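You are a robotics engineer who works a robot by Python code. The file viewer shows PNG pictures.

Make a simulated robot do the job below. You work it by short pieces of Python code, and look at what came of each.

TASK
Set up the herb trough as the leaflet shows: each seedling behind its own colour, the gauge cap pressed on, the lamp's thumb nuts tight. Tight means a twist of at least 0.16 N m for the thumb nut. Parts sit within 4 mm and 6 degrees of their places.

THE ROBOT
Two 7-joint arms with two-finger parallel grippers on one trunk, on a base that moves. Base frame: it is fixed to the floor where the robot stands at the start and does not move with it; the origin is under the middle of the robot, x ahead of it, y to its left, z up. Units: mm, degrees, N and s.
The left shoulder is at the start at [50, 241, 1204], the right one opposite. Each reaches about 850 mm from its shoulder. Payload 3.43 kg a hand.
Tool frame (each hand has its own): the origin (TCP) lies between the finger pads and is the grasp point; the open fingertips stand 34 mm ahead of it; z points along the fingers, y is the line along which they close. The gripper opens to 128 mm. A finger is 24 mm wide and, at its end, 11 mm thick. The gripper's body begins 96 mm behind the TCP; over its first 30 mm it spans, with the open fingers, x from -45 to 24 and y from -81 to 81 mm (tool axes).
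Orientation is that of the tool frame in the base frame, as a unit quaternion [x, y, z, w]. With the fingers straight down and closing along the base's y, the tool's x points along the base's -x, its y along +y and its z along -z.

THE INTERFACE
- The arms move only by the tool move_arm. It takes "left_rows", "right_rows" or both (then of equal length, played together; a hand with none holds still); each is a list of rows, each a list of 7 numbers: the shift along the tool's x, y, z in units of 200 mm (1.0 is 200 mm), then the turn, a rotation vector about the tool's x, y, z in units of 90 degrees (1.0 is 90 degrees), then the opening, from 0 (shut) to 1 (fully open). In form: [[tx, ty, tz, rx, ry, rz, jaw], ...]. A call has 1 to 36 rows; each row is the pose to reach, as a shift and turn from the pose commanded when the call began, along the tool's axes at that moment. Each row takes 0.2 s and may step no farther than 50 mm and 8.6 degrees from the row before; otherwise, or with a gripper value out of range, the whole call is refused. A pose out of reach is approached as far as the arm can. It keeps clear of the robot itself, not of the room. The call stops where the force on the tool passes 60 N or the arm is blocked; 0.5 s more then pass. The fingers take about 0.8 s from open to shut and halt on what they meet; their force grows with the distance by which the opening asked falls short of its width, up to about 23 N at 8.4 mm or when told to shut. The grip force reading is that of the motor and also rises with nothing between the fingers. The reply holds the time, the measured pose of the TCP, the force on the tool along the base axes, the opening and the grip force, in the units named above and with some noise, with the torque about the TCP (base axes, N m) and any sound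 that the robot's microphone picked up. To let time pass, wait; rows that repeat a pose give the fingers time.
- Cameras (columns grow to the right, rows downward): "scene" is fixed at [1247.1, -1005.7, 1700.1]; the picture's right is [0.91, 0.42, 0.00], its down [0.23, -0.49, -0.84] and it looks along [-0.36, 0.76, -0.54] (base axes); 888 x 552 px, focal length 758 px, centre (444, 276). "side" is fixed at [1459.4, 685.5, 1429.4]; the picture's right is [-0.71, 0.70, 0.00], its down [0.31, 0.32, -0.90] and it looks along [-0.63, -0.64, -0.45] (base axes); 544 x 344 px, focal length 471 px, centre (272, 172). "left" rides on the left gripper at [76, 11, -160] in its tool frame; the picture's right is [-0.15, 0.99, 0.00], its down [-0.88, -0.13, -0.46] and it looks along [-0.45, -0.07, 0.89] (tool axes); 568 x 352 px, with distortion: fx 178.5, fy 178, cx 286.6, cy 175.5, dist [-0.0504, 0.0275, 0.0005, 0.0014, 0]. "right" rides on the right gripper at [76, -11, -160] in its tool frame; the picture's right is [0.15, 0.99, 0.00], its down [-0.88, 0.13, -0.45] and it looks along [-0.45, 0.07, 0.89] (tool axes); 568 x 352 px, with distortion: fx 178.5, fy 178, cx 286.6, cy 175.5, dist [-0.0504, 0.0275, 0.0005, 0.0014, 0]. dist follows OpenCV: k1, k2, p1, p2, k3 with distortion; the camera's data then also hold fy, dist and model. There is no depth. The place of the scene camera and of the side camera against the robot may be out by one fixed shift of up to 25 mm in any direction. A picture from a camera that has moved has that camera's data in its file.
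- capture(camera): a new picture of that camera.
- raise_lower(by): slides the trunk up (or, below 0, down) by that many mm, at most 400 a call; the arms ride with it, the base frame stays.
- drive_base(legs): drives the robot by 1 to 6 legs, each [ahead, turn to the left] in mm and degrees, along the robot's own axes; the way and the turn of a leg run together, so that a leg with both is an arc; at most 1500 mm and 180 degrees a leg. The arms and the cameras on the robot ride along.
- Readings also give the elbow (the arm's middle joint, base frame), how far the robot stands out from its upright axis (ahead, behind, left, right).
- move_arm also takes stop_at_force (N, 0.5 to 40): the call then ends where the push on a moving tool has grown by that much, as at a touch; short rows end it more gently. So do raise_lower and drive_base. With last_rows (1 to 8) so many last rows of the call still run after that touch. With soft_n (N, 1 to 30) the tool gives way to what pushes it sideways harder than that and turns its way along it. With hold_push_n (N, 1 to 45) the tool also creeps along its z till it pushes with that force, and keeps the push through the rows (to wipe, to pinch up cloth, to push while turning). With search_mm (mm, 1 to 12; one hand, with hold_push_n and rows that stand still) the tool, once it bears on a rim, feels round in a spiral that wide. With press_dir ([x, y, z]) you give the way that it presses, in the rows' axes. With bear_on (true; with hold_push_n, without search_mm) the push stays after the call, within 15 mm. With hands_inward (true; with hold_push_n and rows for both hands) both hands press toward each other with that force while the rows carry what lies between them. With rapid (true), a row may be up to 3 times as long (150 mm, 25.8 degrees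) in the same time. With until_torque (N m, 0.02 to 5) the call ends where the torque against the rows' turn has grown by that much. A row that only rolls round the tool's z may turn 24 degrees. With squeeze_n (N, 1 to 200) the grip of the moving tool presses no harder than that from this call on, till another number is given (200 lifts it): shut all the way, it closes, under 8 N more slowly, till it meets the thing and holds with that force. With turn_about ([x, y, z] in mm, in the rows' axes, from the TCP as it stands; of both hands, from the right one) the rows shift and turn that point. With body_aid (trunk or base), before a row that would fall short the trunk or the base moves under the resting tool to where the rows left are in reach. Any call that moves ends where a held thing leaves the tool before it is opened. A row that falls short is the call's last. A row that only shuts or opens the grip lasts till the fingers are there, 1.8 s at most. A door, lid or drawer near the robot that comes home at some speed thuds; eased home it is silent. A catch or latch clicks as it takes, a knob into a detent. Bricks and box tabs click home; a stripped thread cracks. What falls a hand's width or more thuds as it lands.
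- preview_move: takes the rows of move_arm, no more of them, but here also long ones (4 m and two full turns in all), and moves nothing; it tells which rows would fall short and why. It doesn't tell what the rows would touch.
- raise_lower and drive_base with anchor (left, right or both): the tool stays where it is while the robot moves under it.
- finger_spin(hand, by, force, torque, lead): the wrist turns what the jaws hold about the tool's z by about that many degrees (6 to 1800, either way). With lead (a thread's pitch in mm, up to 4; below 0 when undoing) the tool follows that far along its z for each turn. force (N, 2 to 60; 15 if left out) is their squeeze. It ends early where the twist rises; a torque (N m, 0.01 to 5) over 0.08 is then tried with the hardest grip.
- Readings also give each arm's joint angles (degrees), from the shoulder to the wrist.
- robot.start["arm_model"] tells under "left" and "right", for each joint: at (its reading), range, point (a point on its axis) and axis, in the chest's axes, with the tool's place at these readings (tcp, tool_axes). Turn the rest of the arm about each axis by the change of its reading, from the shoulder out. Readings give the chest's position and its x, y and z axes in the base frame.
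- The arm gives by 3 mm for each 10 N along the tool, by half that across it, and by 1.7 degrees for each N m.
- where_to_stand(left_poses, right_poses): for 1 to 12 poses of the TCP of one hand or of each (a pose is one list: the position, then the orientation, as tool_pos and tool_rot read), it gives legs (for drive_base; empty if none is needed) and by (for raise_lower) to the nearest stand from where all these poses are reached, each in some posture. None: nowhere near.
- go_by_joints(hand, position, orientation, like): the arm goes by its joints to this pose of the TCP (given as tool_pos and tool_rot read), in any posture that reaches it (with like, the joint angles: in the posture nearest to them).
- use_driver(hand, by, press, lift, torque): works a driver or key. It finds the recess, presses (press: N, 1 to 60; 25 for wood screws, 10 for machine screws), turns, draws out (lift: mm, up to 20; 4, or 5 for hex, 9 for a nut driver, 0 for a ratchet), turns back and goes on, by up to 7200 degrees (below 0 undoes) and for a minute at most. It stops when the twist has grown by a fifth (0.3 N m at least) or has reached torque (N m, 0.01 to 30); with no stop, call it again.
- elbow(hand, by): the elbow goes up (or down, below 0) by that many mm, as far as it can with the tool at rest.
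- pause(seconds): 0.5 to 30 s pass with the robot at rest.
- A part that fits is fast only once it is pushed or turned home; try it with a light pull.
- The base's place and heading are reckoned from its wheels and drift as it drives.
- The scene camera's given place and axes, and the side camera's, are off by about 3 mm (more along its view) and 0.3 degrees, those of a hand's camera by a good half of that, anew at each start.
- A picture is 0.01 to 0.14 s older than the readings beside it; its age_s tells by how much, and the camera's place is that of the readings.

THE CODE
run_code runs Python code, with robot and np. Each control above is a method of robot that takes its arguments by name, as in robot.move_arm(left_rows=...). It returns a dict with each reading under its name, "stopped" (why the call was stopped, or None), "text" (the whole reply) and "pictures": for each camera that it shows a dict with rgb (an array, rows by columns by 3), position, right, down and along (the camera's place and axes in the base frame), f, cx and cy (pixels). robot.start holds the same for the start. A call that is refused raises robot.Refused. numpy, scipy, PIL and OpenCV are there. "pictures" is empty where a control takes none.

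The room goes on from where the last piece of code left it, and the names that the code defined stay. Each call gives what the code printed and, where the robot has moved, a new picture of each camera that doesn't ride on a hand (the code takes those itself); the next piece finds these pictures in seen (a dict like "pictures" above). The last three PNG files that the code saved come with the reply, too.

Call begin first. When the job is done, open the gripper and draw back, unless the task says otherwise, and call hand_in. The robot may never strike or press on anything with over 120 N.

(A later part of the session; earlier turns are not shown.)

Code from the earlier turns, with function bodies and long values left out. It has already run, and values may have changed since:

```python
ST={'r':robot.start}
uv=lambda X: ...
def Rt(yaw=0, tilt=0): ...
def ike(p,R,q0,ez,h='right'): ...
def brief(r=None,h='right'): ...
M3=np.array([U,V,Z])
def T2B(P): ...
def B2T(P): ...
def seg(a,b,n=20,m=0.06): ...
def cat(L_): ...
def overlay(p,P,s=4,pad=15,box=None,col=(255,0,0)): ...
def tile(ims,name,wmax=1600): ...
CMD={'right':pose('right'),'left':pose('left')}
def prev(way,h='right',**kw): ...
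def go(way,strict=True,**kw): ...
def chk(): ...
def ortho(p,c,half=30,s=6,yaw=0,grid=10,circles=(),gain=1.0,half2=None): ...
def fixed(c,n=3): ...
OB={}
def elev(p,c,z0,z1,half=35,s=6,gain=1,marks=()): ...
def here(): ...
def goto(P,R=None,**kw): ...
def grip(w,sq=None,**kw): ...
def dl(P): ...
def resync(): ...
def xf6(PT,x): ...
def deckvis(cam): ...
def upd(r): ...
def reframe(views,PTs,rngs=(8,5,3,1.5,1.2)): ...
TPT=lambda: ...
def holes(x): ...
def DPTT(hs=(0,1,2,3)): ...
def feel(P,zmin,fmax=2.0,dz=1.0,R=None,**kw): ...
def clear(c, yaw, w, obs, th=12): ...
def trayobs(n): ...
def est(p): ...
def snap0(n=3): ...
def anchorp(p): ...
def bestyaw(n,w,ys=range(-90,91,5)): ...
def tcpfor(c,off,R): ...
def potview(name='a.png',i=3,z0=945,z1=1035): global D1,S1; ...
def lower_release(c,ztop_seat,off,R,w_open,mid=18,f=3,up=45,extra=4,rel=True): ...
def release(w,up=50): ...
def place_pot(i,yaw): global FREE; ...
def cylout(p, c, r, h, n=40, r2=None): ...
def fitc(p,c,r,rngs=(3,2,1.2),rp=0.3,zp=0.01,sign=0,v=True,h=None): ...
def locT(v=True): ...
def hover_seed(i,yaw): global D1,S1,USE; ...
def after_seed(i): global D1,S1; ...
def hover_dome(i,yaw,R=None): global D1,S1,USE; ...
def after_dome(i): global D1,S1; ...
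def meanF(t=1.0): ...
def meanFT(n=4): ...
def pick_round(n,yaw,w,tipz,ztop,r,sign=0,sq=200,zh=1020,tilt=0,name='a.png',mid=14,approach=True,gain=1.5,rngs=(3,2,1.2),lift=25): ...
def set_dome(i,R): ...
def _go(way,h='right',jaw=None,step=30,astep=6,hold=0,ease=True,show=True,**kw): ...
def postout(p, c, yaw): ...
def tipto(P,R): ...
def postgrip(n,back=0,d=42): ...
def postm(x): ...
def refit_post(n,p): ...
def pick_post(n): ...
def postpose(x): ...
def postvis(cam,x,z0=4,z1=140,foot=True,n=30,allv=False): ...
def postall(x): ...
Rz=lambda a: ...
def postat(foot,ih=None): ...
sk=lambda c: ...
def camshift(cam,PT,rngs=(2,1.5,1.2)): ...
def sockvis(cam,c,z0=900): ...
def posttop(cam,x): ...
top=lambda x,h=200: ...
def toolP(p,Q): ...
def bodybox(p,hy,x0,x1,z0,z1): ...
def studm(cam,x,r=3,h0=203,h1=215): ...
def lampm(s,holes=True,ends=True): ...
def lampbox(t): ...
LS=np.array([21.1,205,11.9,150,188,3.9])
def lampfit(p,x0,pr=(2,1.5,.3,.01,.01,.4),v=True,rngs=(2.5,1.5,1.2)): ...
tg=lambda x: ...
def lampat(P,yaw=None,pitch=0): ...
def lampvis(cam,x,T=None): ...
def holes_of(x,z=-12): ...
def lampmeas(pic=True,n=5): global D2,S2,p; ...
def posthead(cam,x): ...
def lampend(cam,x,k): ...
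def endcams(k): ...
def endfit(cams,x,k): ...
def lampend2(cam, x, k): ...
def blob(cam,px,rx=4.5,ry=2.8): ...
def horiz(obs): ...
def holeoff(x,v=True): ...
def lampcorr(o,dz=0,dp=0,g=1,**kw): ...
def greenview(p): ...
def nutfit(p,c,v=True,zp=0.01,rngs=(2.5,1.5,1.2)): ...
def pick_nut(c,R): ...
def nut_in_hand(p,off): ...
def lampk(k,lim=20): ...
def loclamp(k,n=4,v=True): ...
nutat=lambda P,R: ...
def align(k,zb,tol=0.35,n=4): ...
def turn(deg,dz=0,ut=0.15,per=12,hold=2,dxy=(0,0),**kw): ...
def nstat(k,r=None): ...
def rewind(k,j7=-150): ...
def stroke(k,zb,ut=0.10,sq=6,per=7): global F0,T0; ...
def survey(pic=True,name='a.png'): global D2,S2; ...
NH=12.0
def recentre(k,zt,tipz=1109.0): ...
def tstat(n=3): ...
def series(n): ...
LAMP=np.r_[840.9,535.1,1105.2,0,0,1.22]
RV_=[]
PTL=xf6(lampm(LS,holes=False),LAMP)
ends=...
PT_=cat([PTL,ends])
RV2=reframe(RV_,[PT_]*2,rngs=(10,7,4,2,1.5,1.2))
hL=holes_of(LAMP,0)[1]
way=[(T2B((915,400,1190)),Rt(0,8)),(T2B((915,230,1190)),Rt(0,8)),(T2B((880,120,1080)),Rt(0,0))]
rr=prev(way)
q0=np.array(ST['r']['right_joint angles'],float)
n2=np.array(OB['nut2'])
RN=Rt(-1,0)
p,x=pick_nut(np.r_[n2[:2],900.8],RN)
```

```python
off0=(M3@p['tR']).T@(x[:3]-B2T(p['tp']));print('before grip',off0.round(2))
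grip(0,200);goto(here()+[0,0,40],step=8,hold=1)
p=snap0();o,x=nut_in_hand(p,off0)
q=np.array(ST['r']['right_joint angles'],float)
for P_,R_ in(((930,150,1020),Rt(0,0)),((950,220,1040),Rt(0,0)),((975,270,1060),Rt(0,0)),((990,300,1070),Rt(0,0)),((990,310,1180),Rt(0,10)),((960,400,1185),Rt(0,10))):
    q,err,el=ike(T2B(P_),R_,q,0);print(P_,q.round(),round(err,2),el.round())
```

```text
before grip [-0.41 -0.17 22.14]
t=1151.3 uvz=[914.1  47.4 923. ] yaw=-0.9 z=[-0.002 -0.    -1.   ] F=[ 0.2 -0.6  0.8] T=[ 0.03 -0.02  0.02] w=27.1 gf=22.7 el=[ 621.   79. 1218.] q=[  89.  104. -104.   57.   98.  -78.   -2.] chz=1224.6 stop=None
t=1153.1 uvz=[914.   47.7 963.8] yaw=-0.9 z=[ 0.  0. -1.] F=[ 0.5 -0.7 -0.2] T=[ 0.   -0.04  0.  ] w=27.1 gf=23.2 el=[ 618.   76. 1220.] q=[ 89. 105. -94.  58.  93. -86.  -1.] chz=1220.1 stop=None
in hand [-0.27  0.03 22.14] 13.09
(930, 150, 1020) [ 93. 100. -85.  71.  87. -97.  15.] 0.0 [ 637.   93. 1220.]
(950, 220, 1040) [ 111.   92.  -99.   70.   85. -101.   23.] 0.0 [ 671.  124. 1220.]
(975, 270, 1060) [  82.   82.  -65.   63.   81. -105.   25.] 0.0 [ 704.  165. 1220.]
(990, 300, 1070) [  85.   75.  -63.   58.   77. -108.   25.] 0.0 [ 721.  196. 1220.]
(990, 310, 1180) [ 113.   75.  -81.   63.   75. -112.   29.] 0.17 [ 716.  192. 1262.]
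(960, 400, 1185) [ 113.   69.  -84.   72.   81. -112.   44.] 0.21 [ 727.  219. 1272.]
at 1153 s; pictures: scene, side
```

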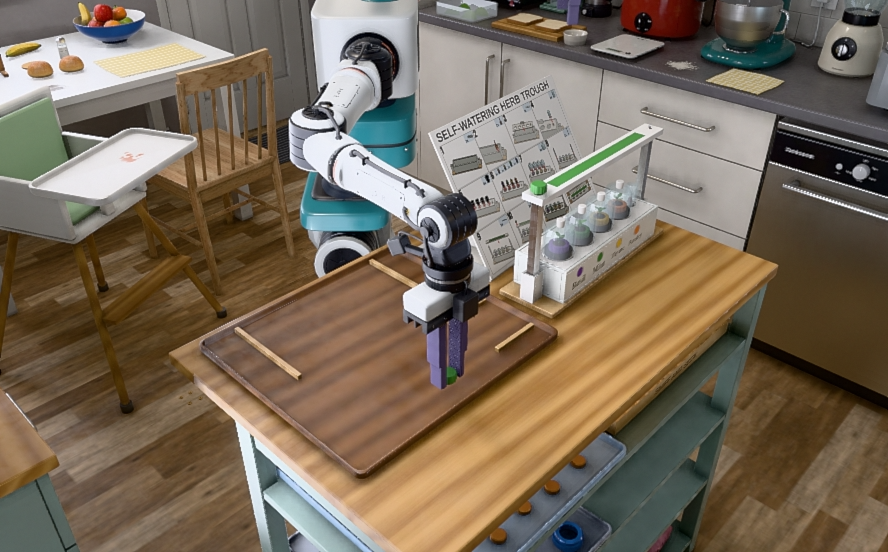

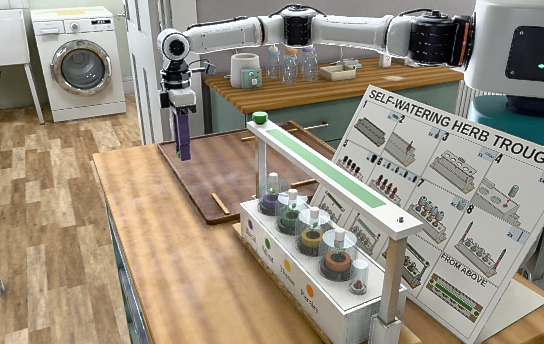

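```python
OFFN=np.array([-0.3,0,22.2+15.5])
way=[(T2B((935,150,1010)),RN),(T2B((960,230,1030)),RN),(T2B((992,300,1050)),RN)]
rr=prev(way);assert 'every row' in rr['text']
go(way,step=20,hold=1)
q=ST['r']['right_joint angles'];assert q[1]<85 and q[0]>40
r=upd(robot.elbow(hand='right',by=float(1275-uv(ST['r']['right_elbow'])[2])));brief();resync();CMD['right']=(CMD['right'][0],RN)
way=[(T2B((985,310,1175)),Rt(0,8)),(T2B((930,420,1180)),Rt(0,5))]
rr=prev(way);assert 'every row' in rr['text']
go(way,step=20,hold=1)
rr=prev([(T2B((870,620,1178)),Rt(0,0)),(T2B((hL[0],hL[1],1170)),Rt(0,0)),(T2B((hL[0],hL[1],1143)),Rt(0,0))])
```

```text
every row is in reach
t=1157.9 uvz=[ 991.7  299.7 1049.6] yaw=-0.9 z=[ 0.  0. -1.] F=[-0.1  0.5  0.1] T=[-0.02 -0.01 -0.02] w=27.1 gf=23.2 el=[ 717.  190. 1233.] q=[  90.   77.  -78.   59.   84. -100.   27.] chz=1229.2 stop=None
t=1159.4 uvz=[ 991.6  299.7 1049.7] yaw=-0.8 z=[-0.002 -0.    -1.   ] F=[ 0.8  0.4 -0.2] T=[-0.    0.01  0.  ] w=27.1 gf=22.8 el=[ 714.  187. 1272.] q=[ 124.   75. -125.   59.   98.  -92.   27.] chz=1229.1 stop=None
every row is in reach
t=1163.5 uvz=[ 929.8  419.5 1180.8] yaw=-0.1 z=[ 0.086  0.006 -0.996] F=[ 0.1  0.7 -0.2] T=[-0.03  0.03  0.01] w=27.1 gf=23.0 el=[ 713.  212. 1322.] q=[ 136.   67. -118.   75.   99. -105.   50.] chz=1225.7 stop=None
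every row is in reach
at 1163 s; pictures: scene, side
```

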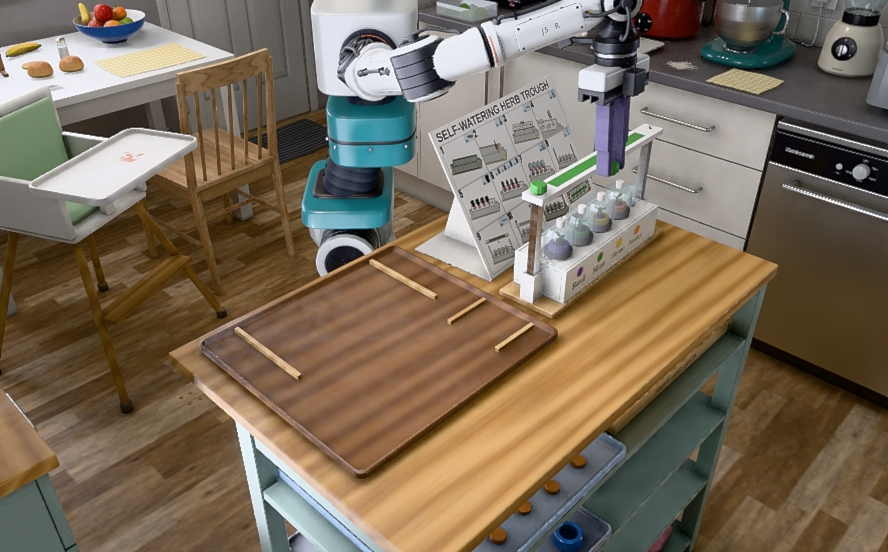

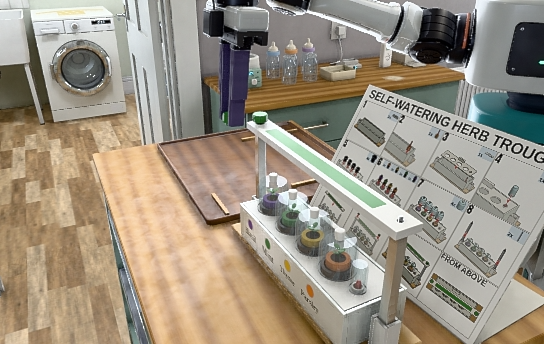

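```python
way=[(T2B((870,580,1176)),Rt(-30,0)),(T2B((hL[0],hL[1]-60,1165)),Rt(-80,0))]
rr=prev(way);assert 'every row' in rr['text']
go(way,step=22,hold=2);chk()
pa=loclamp(1)
way=[(T2B((hL[0]-20,hL[1]-40,1168)),Rt(0,0)),(T2B((hL[0]-35,hL[1]-20,1168)),Rt(90,0))]
go(way,step=14,astep=7.5,hold=0,ease=False)
way=[(T2B((hL[0]-50,hL[1],1165)),Rt(180,0))]
go(way,step=14,astep=7.5,hold=2);chk()
pb=loclamp(1)
print(hL)
tile([ortho(q_,hL+[0,0,dz],10,20,grid=2,circles=(3,4.2)) for q_ in(pa,pb) for dz in(0,6)],'a.png',1700);tile([overlay(q_,xf6(lampk(1),LAMP)[0],4,20) for q_ in(pa,pb)],'b.png')
o,x=survey(False)
```

```text
every row is in reach
t=1168.1 uvz=[ 836.5  664.5 1165.6] yaw=-80.2 z=[-0.003 -0.001 -1.   ] F=[-0.6  0.5 -1. ] T=[-0.   -0.02  0.  ] w=27.1 gf=23.1 el=[ 719.  391. 1368.] q=[ 123.   33. -118.   63.  118.  -95.  150.] chz=1229.1 stop=None
loc [ 0.3   0.08 -1.07 -0.   -0.    0.  ] [(52, 0.1)]
t=1173.1 uvz=[ 801.   704.1 1169.1] yaw=90.3 z=[-0.001 -0.002 -1.   ] F=[ 0.9  0.3 -0.6] T=[ 0.02 -0.02 -0.01] w=27.1 gf=22.7 el=[ 720.  422. 1343.] q=[ 114.   29. -101.   63.  108. -101.  -12.] chz=1229.6 stop=None
t=1176.5 uvz=[ 786.3  724.3 1165.9] yaw=179.9 z=[-0.001 -0.006 -1.   ] F=[ 0.4 -0.2 -0.3] T=[ 0.01 -0.01  0.  ] w=27.1 gf=23.0 el=[ 720.  440. 1329.] q=[ 111.   26.  -95.   61.  104. -103.  -99.] chz=1230.1 stop=None
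loc [-1.   -0.24 -0.33 -0.    0.   -0.05] [(93, 0.08)]
[ 836.89721532  723.05738271 1105.2       ]
camshift [-0.43  0.08] [(102, 0.12)]
camshift [-0.05  0.19] [(100, 0.1)]
R [845.72 346.31 893.2    0.08  -0.02   1.77] top [ 845.65  346.   1099.2 ] [(57, 0.36), (56, 0.12)]
L [836.06 722.81 893.2   -0.06  -0.19   1.38] top [ 835.37  723.03 1099.2 ] [(54, 0.27), (56, 0.41)]
lamp [ 840.53  534.34 1104.28    0.06   -0.02    1.29] [(201, 0.37), (202, 0.29)]
hole -1 [844.83 347.22]
hole 1 [836.97 723.31]
at 1177 s; pictures: scene, side, a.png, b.png
```

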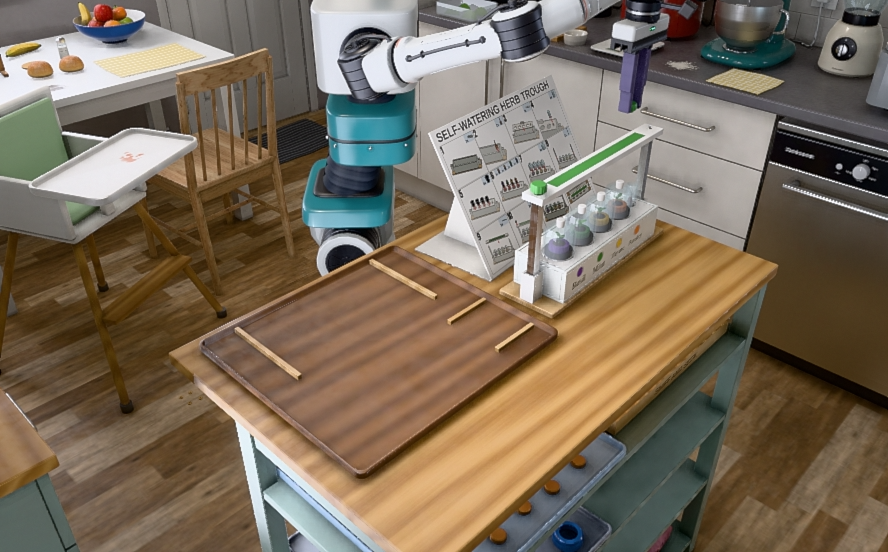

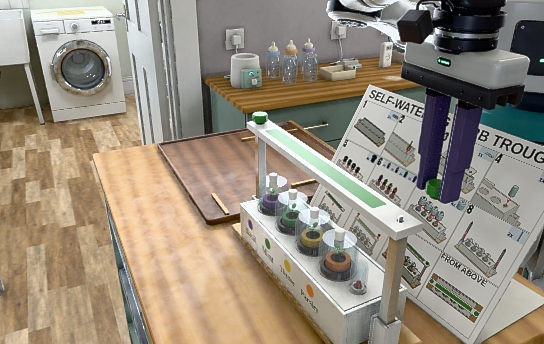

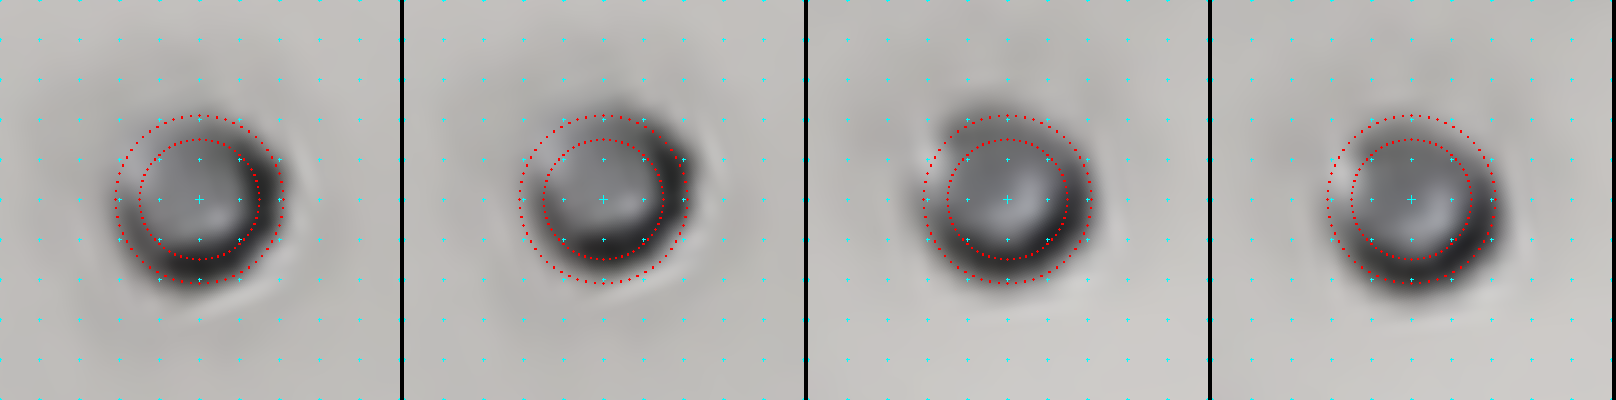

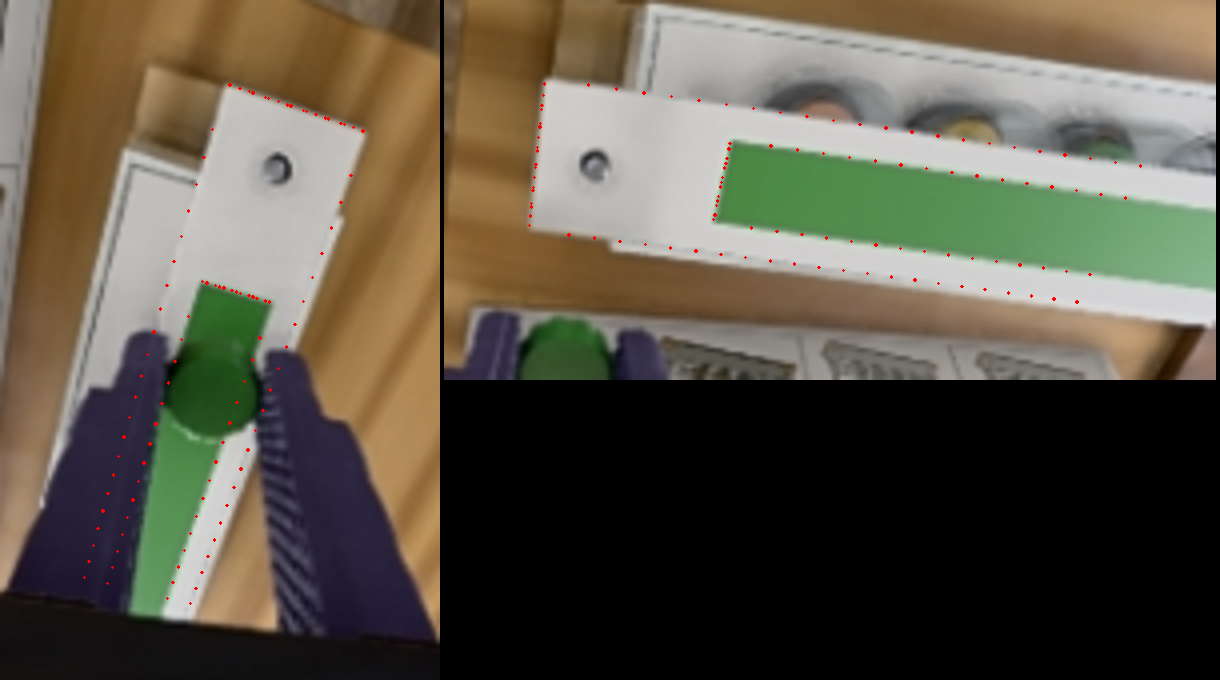

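```python
STUD=np.r_[hL[:2]+[-1.0,-0.55],1111.2];RS=Rt(215,0)
anchorp(pb)
goto(nutat(STUD+[0,0,12],RS),RS,step=10,hold=1);chk()
q=align(1,1114.5,n=5)
S=fixed('scene',4);D=fixed('side',4);S2=camshift(S,TPT());D2=camshift(D,TPT())
tile([elev(c_,np.r_[835.5,723,1093],1070,1140,35,8) for c_ in(S2,D2)]+[overlay(q,xf6(lampk(1),LAMP)[0],3,20)],'b.png',1800)
```

```text
t=1178.8 uvz=[ 836.1  722.1 1160.8] yaw=-145.0 z=[ 0.004 -0.003 -1.   ] F=[-0.5 -0.4  0.4] T=[-0.02 -0.02  0.01] w=27.1 gf=23.0 el=[ 714.  461. 1320.] q=[ 109.   23.  -94.   47.  100. -104. -146.] chz=1230.8 stop=None
nut bottom [ 836.56  720.45 1123.16] err [-0.66  2.05 -8.66] z-axis [ 0.002  -0.0021 -1.    ]
nut bottom [ 835.89  722.88 1117.22] err [ 0.01 -0.37 -2.72] z-axis [-0.0008  0.0012 -1.    ]
nut bottom [ 836.59  722.38 1114.88] err [-0.69  0.13 -0.38] z-axis [-0.0012  0.0011 -1.    ]
nut bottom [ 835.86  721.62 1114.55] err [ 0.04  0.89 -0.05] z-axis [-0.0012  0.0008 -1.    ]
nut bottom [ 835.84  722.99 1114.73] err [ 0.05 -0.49 -0.23] z-axis [-0.0015  0.001  -1.    ]
camshift [-0.45  0.12] [(99, 0.11)]
camshift [-0.03  0.2 ] [(99, 0.1)]
at 1182 s; pictures: scene, side, b.png
```

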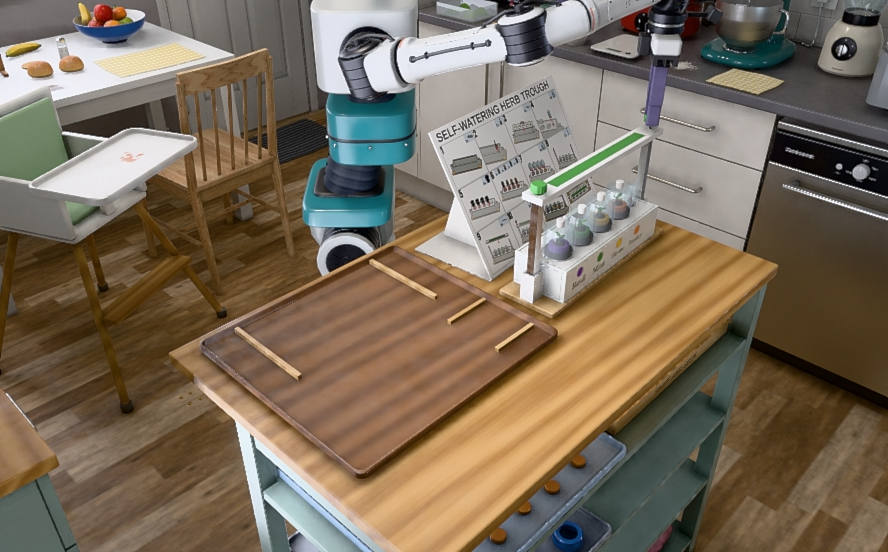

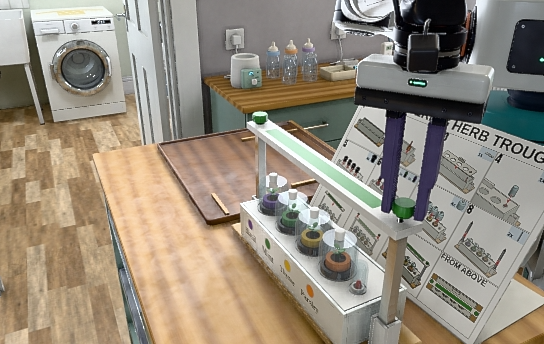

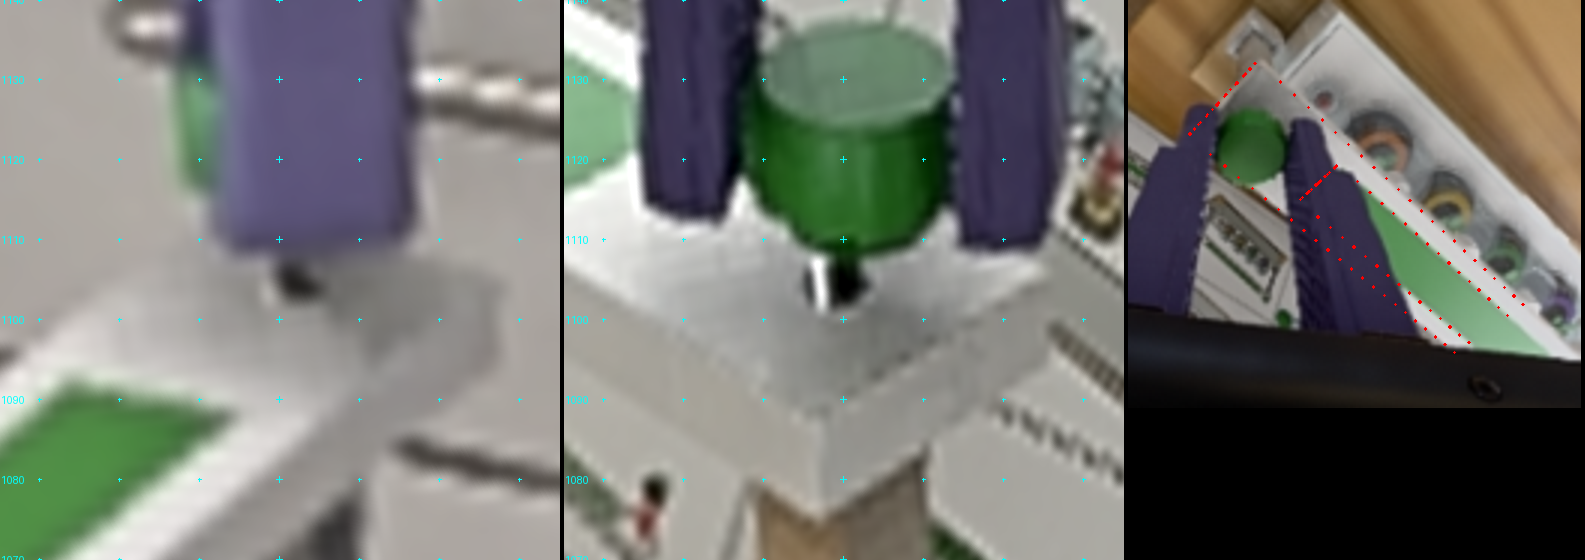

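```python
ims=[overlay(q,xf6(lampk(1),LAMP)[0],7,box=(240,110,360,220))];ims2=[]
print(B2T(q['tp']).round(2),uv(ST['r']['right_tool_pos']))
for yw in (180,125):
    goto(here(),Rt(yw,0),hold=2,show=False);q=loclamp(1);print(yw,(B2T(q['tp'])+M3@q['tR']@OFFN).round(2),uv(ST['r']['right_tool_pos']))
    ims.append(overlay(q,xf6(lampk(1),LAMP)[0],6,box=(230,110,360,220)))
    S=fixed('scene',4);D=fixed('side',4);S2=camshift(S,TPT());D2=camshift(D,TPT())
    ims2+=[elev(c_,np.r_[835.5,723,1093],1075,1140,24,8) for c_ in(S2,D2)]
tile(ims,'a.png',1700);tile(ims2,'b.png',1700)
```

```text
[ 836.15  723.13 1152.43] [ 836.6  723.9 1153. ]
loc [0.06 1.25 0.48 0.   0.   0.04] [(72, 0.11)]
180 [ 835.75  725.79 1115.22] [ 836.1  724.  1152.9]
camshift [-0.47  0.14] [(98, 0.11)]
camshift [-0.04  0.19] [(97, 0.1)]
loc [-1.19  0.27  0.24  0.    0.    0.02] [(75, 0.06)]
125 [ 835.48  725.7  1115.06] [ 836.   724.  1152.5]
camshift [-0.5   0.14] [(99, 0.11)]
camshift [-0.05  0.19] [(97, 0.1)]
at 1187 s; pictures: scene, side, a.png, b.png
```

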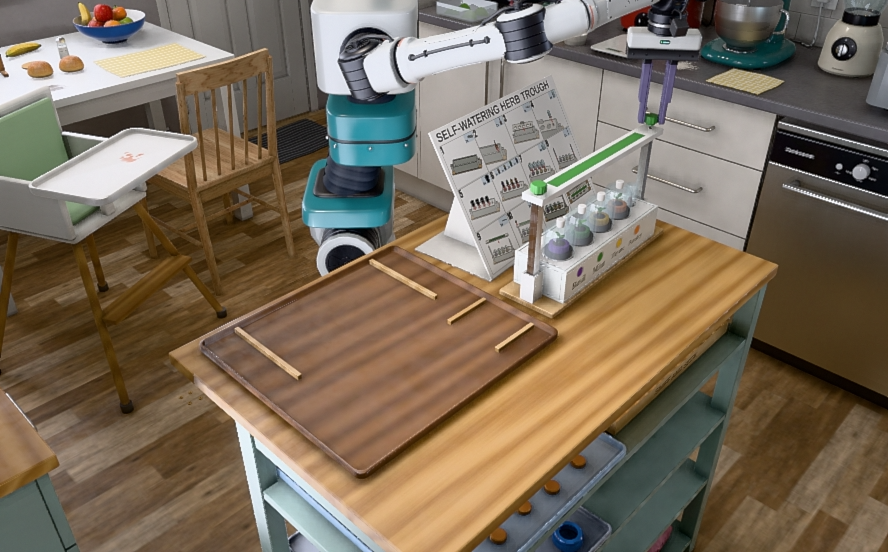

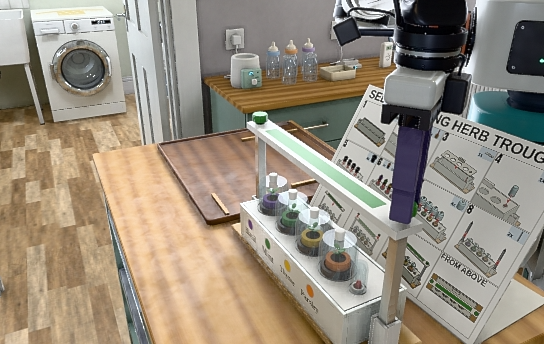

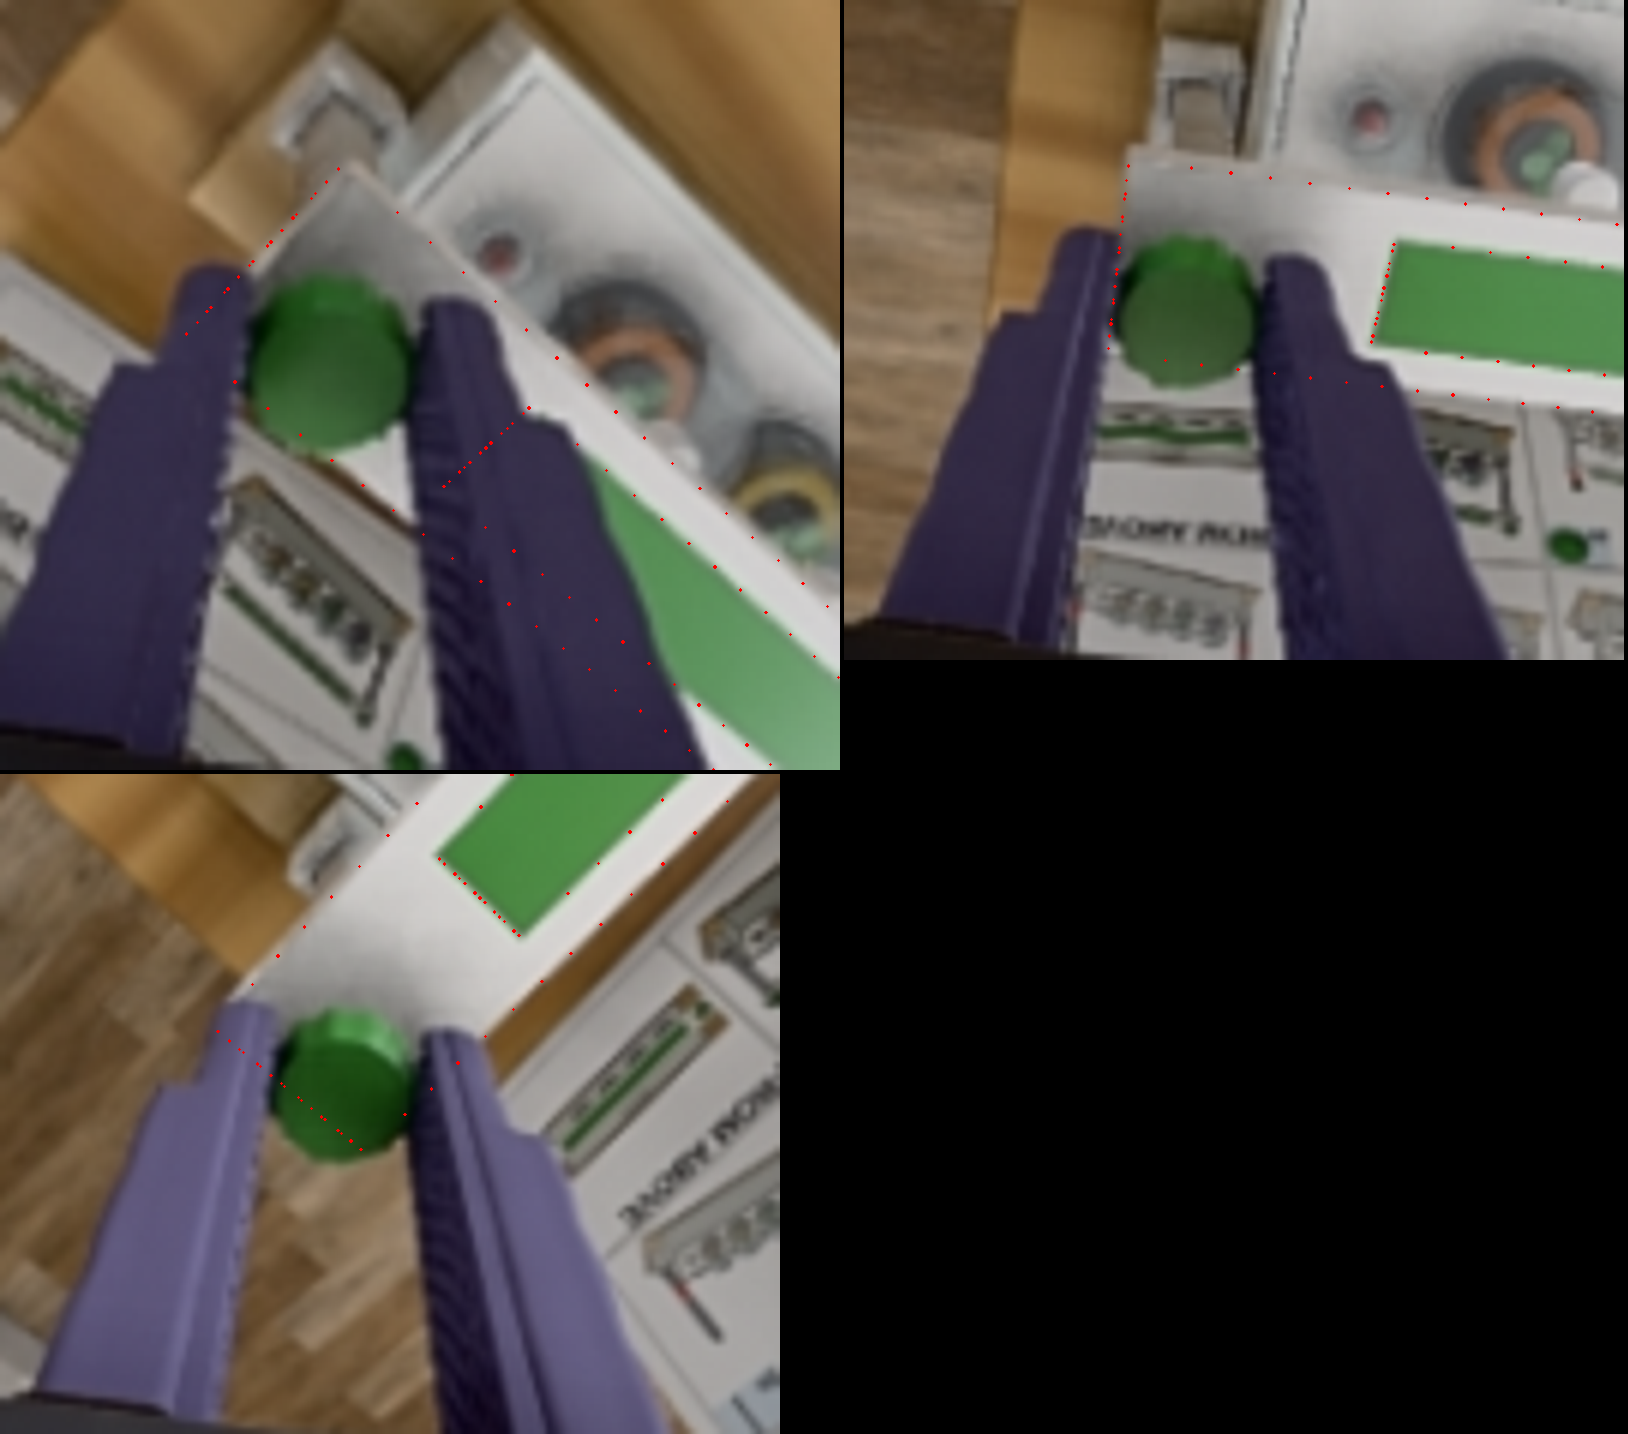

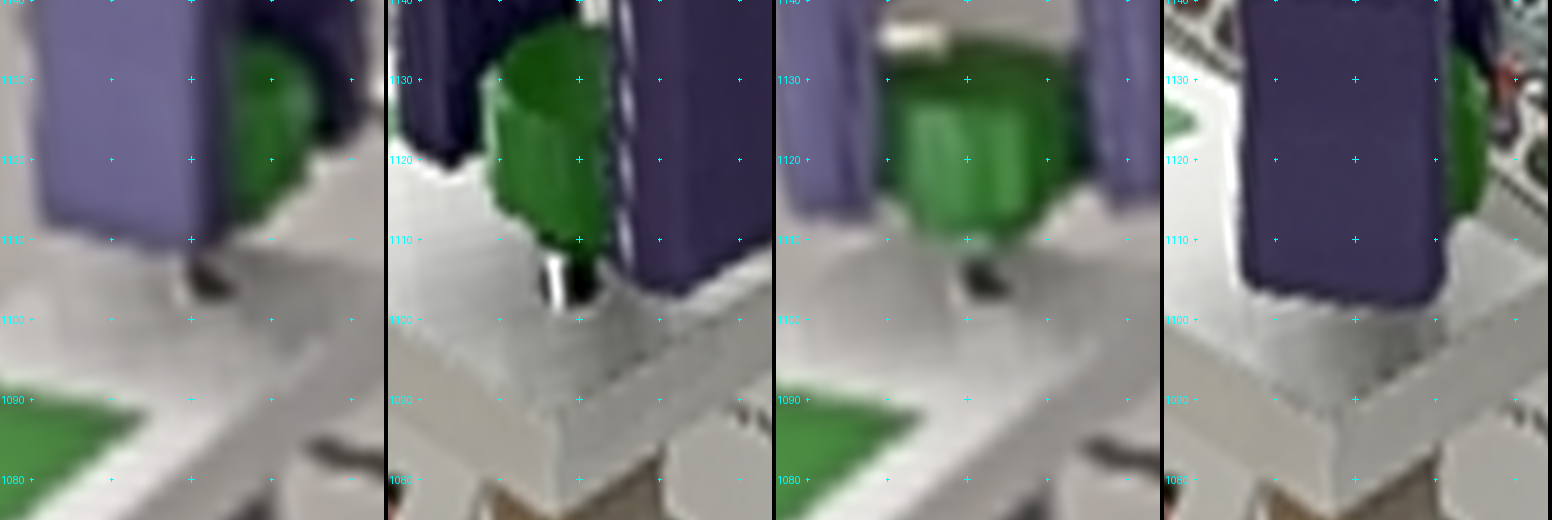

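```python
def lampk(k,lim=20):
    hw,hl,gw,gl=LS[:4]
    return cat([seg([s_*gw,k*lim,.2],[s_*gw,k*gl,.2],24,.03) for s_ in(-1,1)]+[seg([s_*hw,k*lim,0],[s_*hw,k*hl,0],12,.05) for s_ in(-1,1)]+[seg([-gw,k*gl,.2],[gw,k*gl,.2],20,.08)])
RS=Rt(180,0)
goto(here()+[0.2,-3.0,0],RS,hold=2,show=False)
q=align(1,1114.5,tol=0.45,n=5)
S=fixed('scene',4);D=fixed('side',4);S2=camshift(S,TPT());D2=camshift(D,TPT())
tile([elev(c_,np.r_[835.5,723,1093],1075,1140,24,8) for c_ in(S2,D2)]+[overlay(q,xf6(lampk(1),LAMP)[0],5,box=(230,110,380,215))],'b.png',1800)
```

```text
nut bottom [ 835.23  723.35 1115.11] err [ 0.66 -0.85 -0.61] z-axis [-0.0011 -0.0001 -1.    ]
nut bottom [ 835.78  722.31 1114.44] err [0.12 0.2  0.06] z-axis [-0.0012 -0.0002 -1.    ]
camshift [-0.38  0.05] [(97, 0.1)]
camshift [-0.05  0.18] [(99, 0.1)]
at 1191 s; pictures: scene, side, b.png
```

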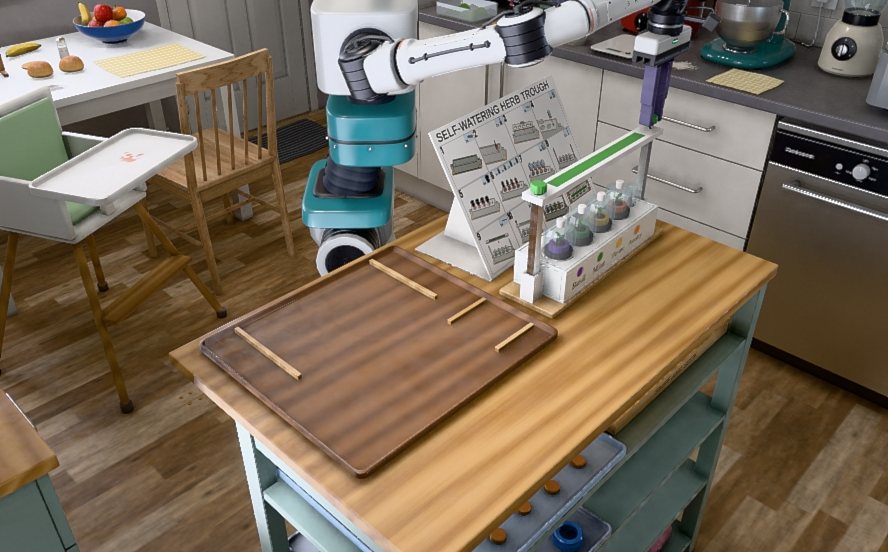

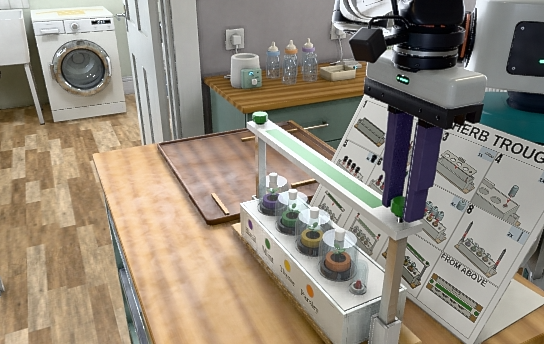

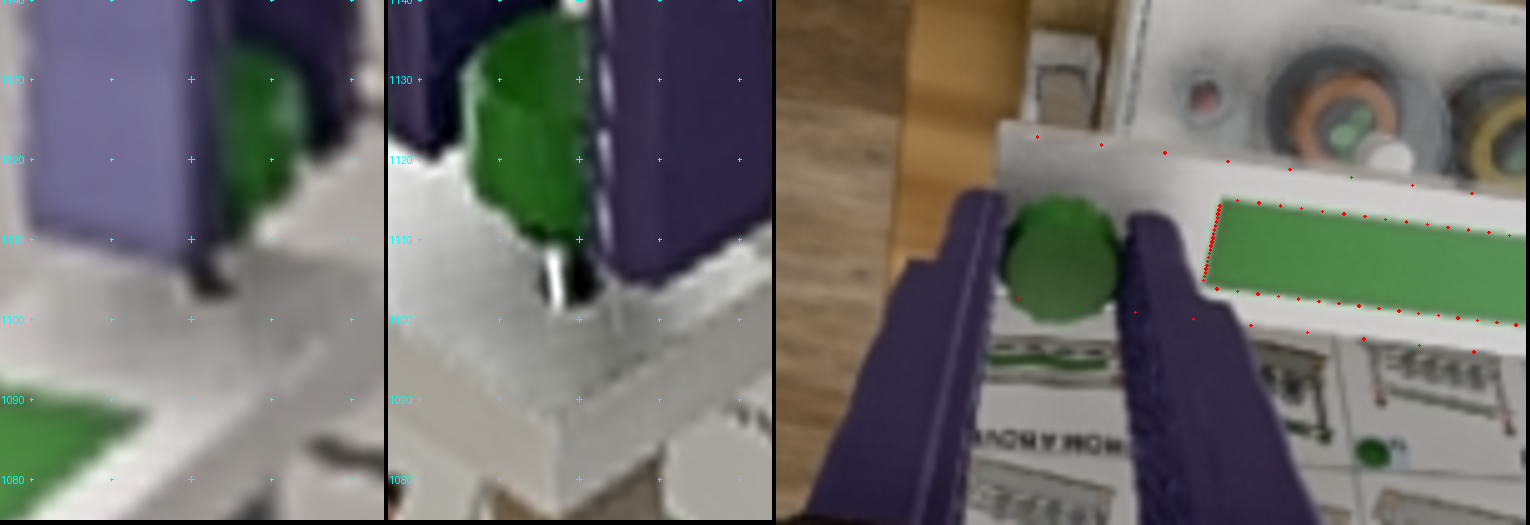

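```python
h=here()
F0,T0=meanFT(4);print(F0.round(2),T0.round(3))
for dz in np.arange(2,13.1,1.0):
    r=goto(h-[0,0,dz],step=1.5,ease=False,hold=2,show=False)
    F,T_=meanFT(1);q=loclamp(1,2,v=False);b=B2T(q['tp'])+M3@q['tR']@OFFN
    print(dz,b.round(2),(F-F0).round(2),(T_-T0).round(3),r['stopped'])
    if (F-F0)[2]>3: break
assert (F-F0)[2]>3
for i in range(4):
    r=turn(66,dz=0.2);F,T_,b=nstat(1)
    if r['stopped'] or np.linalg.norm(F)>8: break
```

```text
[ 0.15 -0.06 -0.4 ] [ 0.001 -0.002 -0.002]
2.0 [ 836.85  721.91 1112.94] [-0.37  1.04  0.  ] [0.003 0.024 0.032] None
3.0 [ 837.03  722.28 1111.14] [ 0.35 -0.52 -0.6 ] [ 0.066 -0.008  0.002] None
4.0 [ 836.94  722.21 1111.03] [1.44 1.31 2.4 ] [ 0.03  -0.061  0.032] None
5.0 [ 836.9   722.22 1110.98] [0.36 0.12 3.7 ] [ 0.018 -0.055  0.012] None
J7 -44 nut [ 836.45  722.07 1110.54] tcp [ 833.7  720.6 1148. ] F [0.72 0.6  4.45] T [ 0.018 -0.023  0.017] w 27.1
J7 22 nut [ 836.07  722.15 1110.44] tcp [ 835.4  721.6 1147.5] F [-0.24  0.03  4.6 ] T [-0.037  0.064 -0.002] w 27.1
J7 88 nut [ 835.47  722.05 1110.47] tcp [ 835.3  721.5 1147.3] F [0.23 0.5  2.85] T [-0.017  0.002  0.047] w 27.1
J7 152 nut [ 836.47  722.5  1109.27] tcp [ 836.3  721.5 1146.8] F [-0.61  2.27  5.2 ] T [-0.013 -0.007  0.027] w 27.1
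at 1208 s; pictures: scene, side
```

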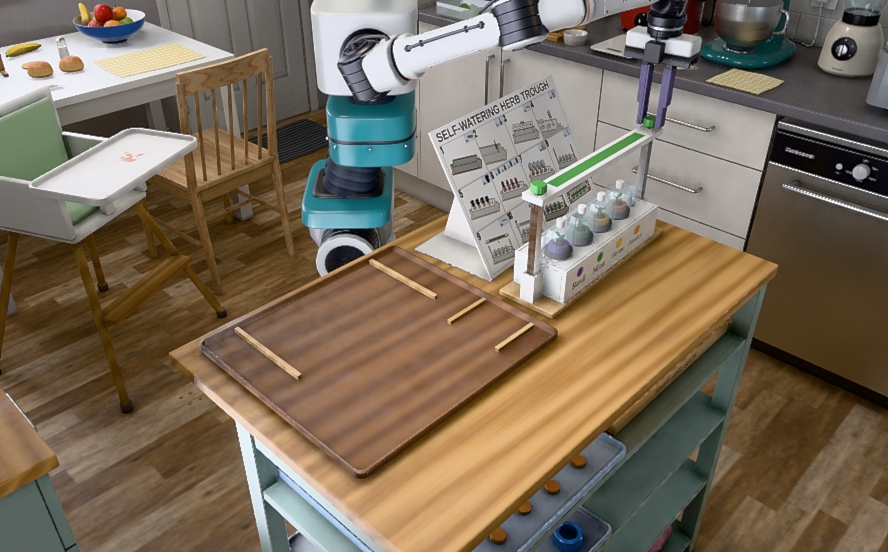

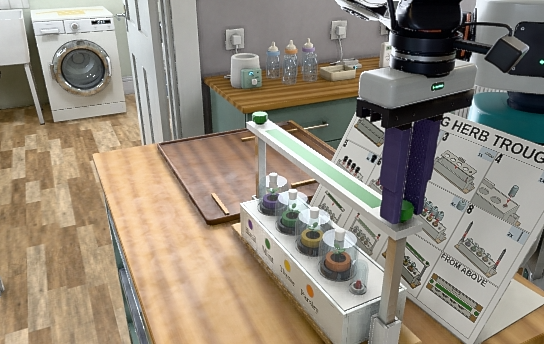

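```python
h=here()
for dz in (2,3,4,5):
    goto(h+[0,0,dz],step=1.5,ease=False,hold=2,show=False);F,T_,b=nstat(1)
    if F[2]<-1.0: break
S=fixed('scene',4);D=fixed('side',4);S2=camshift(S,TPT());D2=camshift(D,TPT())
tile([elev(c_,np.r_[835.5,723,1093],1075,1140,24,8) for c_ in(S2,D2)],'b.png',1800)
```

```text
J7 152 nut [ 836.58  722.55 1109.4 ] tcp [ 836.3  721.7 1146.9] F [0.14 0.31 0.45] T [0.01  0.001 0.017] w 27.1
J7 152 nut [ 836.41  722.7  1109.68] tcp [ 835.9  721.5 1147.3] F [-0.73  1.34 -0.8 ] T [ 0.091 -0.052  0.012] w 27.1
J7 152 nut [ 836.39  723.5  1110.6 ] tcp [ 836.5  720.9 1149. ] F [ 0.28  0.2  -1.75] T [-0.004 -0.02  -0.007] w 27.1
camshift [-0.38  0.06] [(102, 0.13)]
camshift [-0.06  0.17] [(102, 0.1)]
at 1214 s; pictures: scene, side, b.png
```

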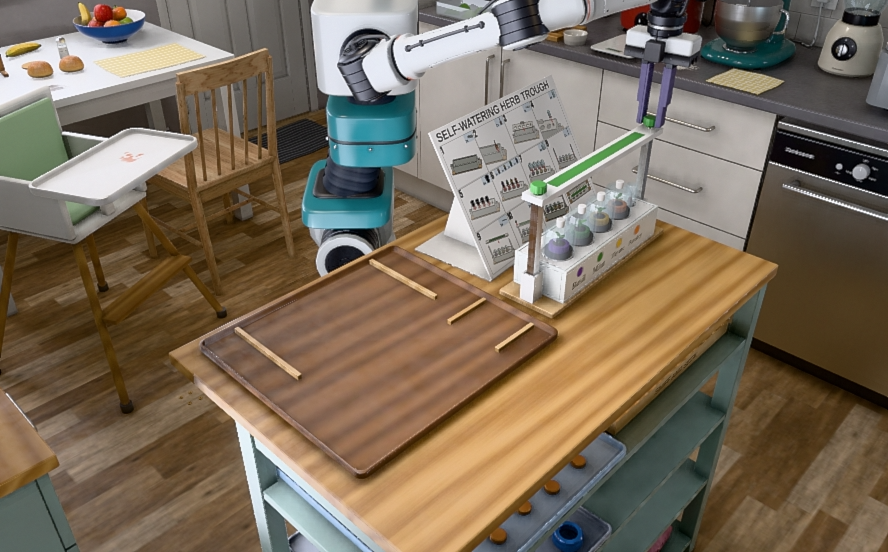

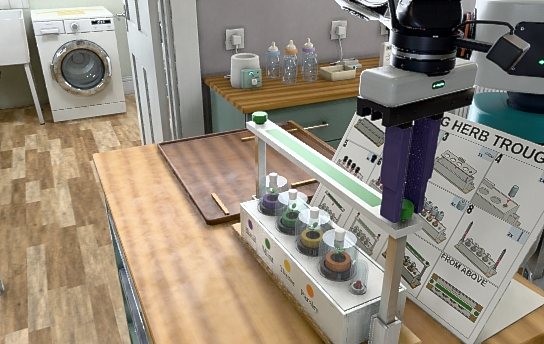

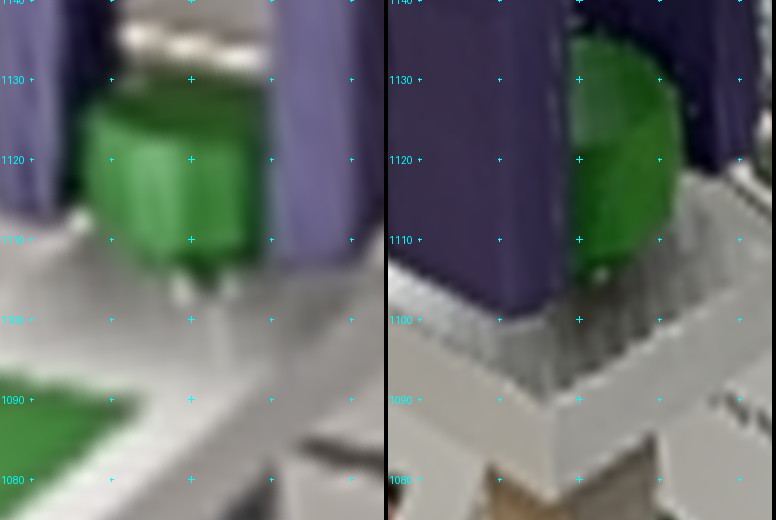

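```python
goto(h,step=1.5,ease=False,hold=2,show=False);F,T_,b=nstat(1)
assert F[2]>2.5
goto(h+[0,0,1.2],hold=1,show=False)
def stroke(k,zb,ut=0.11,sq=200,per=10):
    global F0,T0
    rewind(k);q,x=recentre(k,zb+16,max(zb+3.5,1109));F0,T0=meanFT(2)
    grip(0,sq,show=False);F=meanF(0.5)[0]-F0
    for i in range(3):
        dz=0.28+np.clip((2.0-F[2])*0.25,-.4,.7)
        r=turn(100,dz=dz,per=per,ut=ut);print(round(dz,2),end=' ');F,T_,b=nstat(k)
        if r['stopped'] or np.linalg.norm(F)>9 or T_[2]>0.1: return True
    return False
zb=1109.9
for s_ in range(3):
    done=stroke(1,zb);zb-=0.83;chk()
    if done: break
print(done,zb)
S=fixed('scene',4);D=fixed('side',4);S2=camshift(S,TPT());D2=camshift(D,TPT())
tile([elev(c_,np.r_[835.5,723,1093],1075,1140,24,8) for c_ in(S2,D2)],'b.png',1800)
```

```text
J7 152 nut [ 836.39  722.58 1109.45] tcp [ 834.5  721.1 1147.1] F [0.09 0.61 3.6 ] T [-0.02  -0.051  0.017] w 27.1
  nut [ 836.74  721.5  1125.9    13.28] err [ 0.16  0.62 -0.5 ]
  nut [ 836.58  722.08 1125.9    13.2 ] err [ 0.1  -0.57  0.64]
  nut [ 836.48  721.83 1125.9    13.16] err [-0.67  0.14  0.12]
  nut [ 836.77  721.57 1125.9    13.14] err [1.04 0.43 0.81]
  nut [ 836.49  721.9  1125.9    13.1 ] err [-0.5  -0.11 -1.34]
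0.76 J7 -48 nut [ 836.48  721.95 1110.57] tcp [ 834.9  721.  1147.3] F [0.31 0.99 2.5 ] T [0.002 0.011 0.01 ] w 27.1
0.16 J7 51 nut [ 835.97  722.33 1110.45] tcp [ 835.3  721.5 1147.1] F [-0.8   1.48  2.5 ] T [0.035 0.006 0.005] w 27.1
0.16 J7 151 nut [ 836.29  722.48 1109.48] tcp [ 835.2  721.7 1146.8] F [-0.72  1.08  2.75] T [-0.013  0.006  0.03 ] w 27.1
  nut [ 836.64  722.06 1125.07   13.12] err [-1.19 -0.18  0.76]
  nut [ 836.61  721.82 1125.07   13.13] err [ 0.2  -0.06  0.55]
0.98 J7 -48 nut [ 836.01  722.68 1108.86] tcp [ 835.2  722.4 1145.8] F [ 1.58 -0.8   2.25] T [ 0.003 -0.025  0.   ] w 26.9
0.22 J7 52 nut [ 835.6   722.47 1108.93] tcp [ 834.8  722.3 1145.6] F [ 1.17 -0.2   2.95] T [ 0.005 -0.014  0.015] w 26.9
0.04 J7 151 nut [ 836.23  722.39 1108.07] tcp [ 835.3  722.1 1145.3] F [1.46 1.16 2.6 ] T [ 0.016 -0.016  0.01 ] w 26.9
  nut [ 836.48  721.52 1124.24   13.28] err [ 0.77 -0.41 -0.35]
  nut [ 836.45  722.29 1124.24   13.27] err [0.27 0.72 0.32]
  nut [ 836.48  721.64 1124.24   13.17] err [-0.26 -0.03  0.57]
0.67 J7 -49 nut [ 836.32  722.5  1107.97] tcp [ 836.5  720.7 1144.4] F [-0.46 -0.52  0.7 ] T [ 0.035  0.022 -0.025] w 26.5
0.61 J7 51 nut [ 835.66  722.29 1107.87] tcp [ 835.9  720.7 1144.7] F [0.22 0.28 2.1 ] T [-0.024 -0.055  0.03 ] w 26.5
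0.26 J7 150 nut [ 836.08  722.96 1107.21] tcp [ 835.9  721.5 1145.5] F [0.   0.16 2.2 ] T [-0.014  0.011  0.02 ] w 26.5
False 1107.4100000000003
camshift [-0.32  0.01] [(105, 0.12)]
camshift [-0.06  0.16] [(100, 0.11)]
at 1276 s; pictures: scene, side, b.png
```

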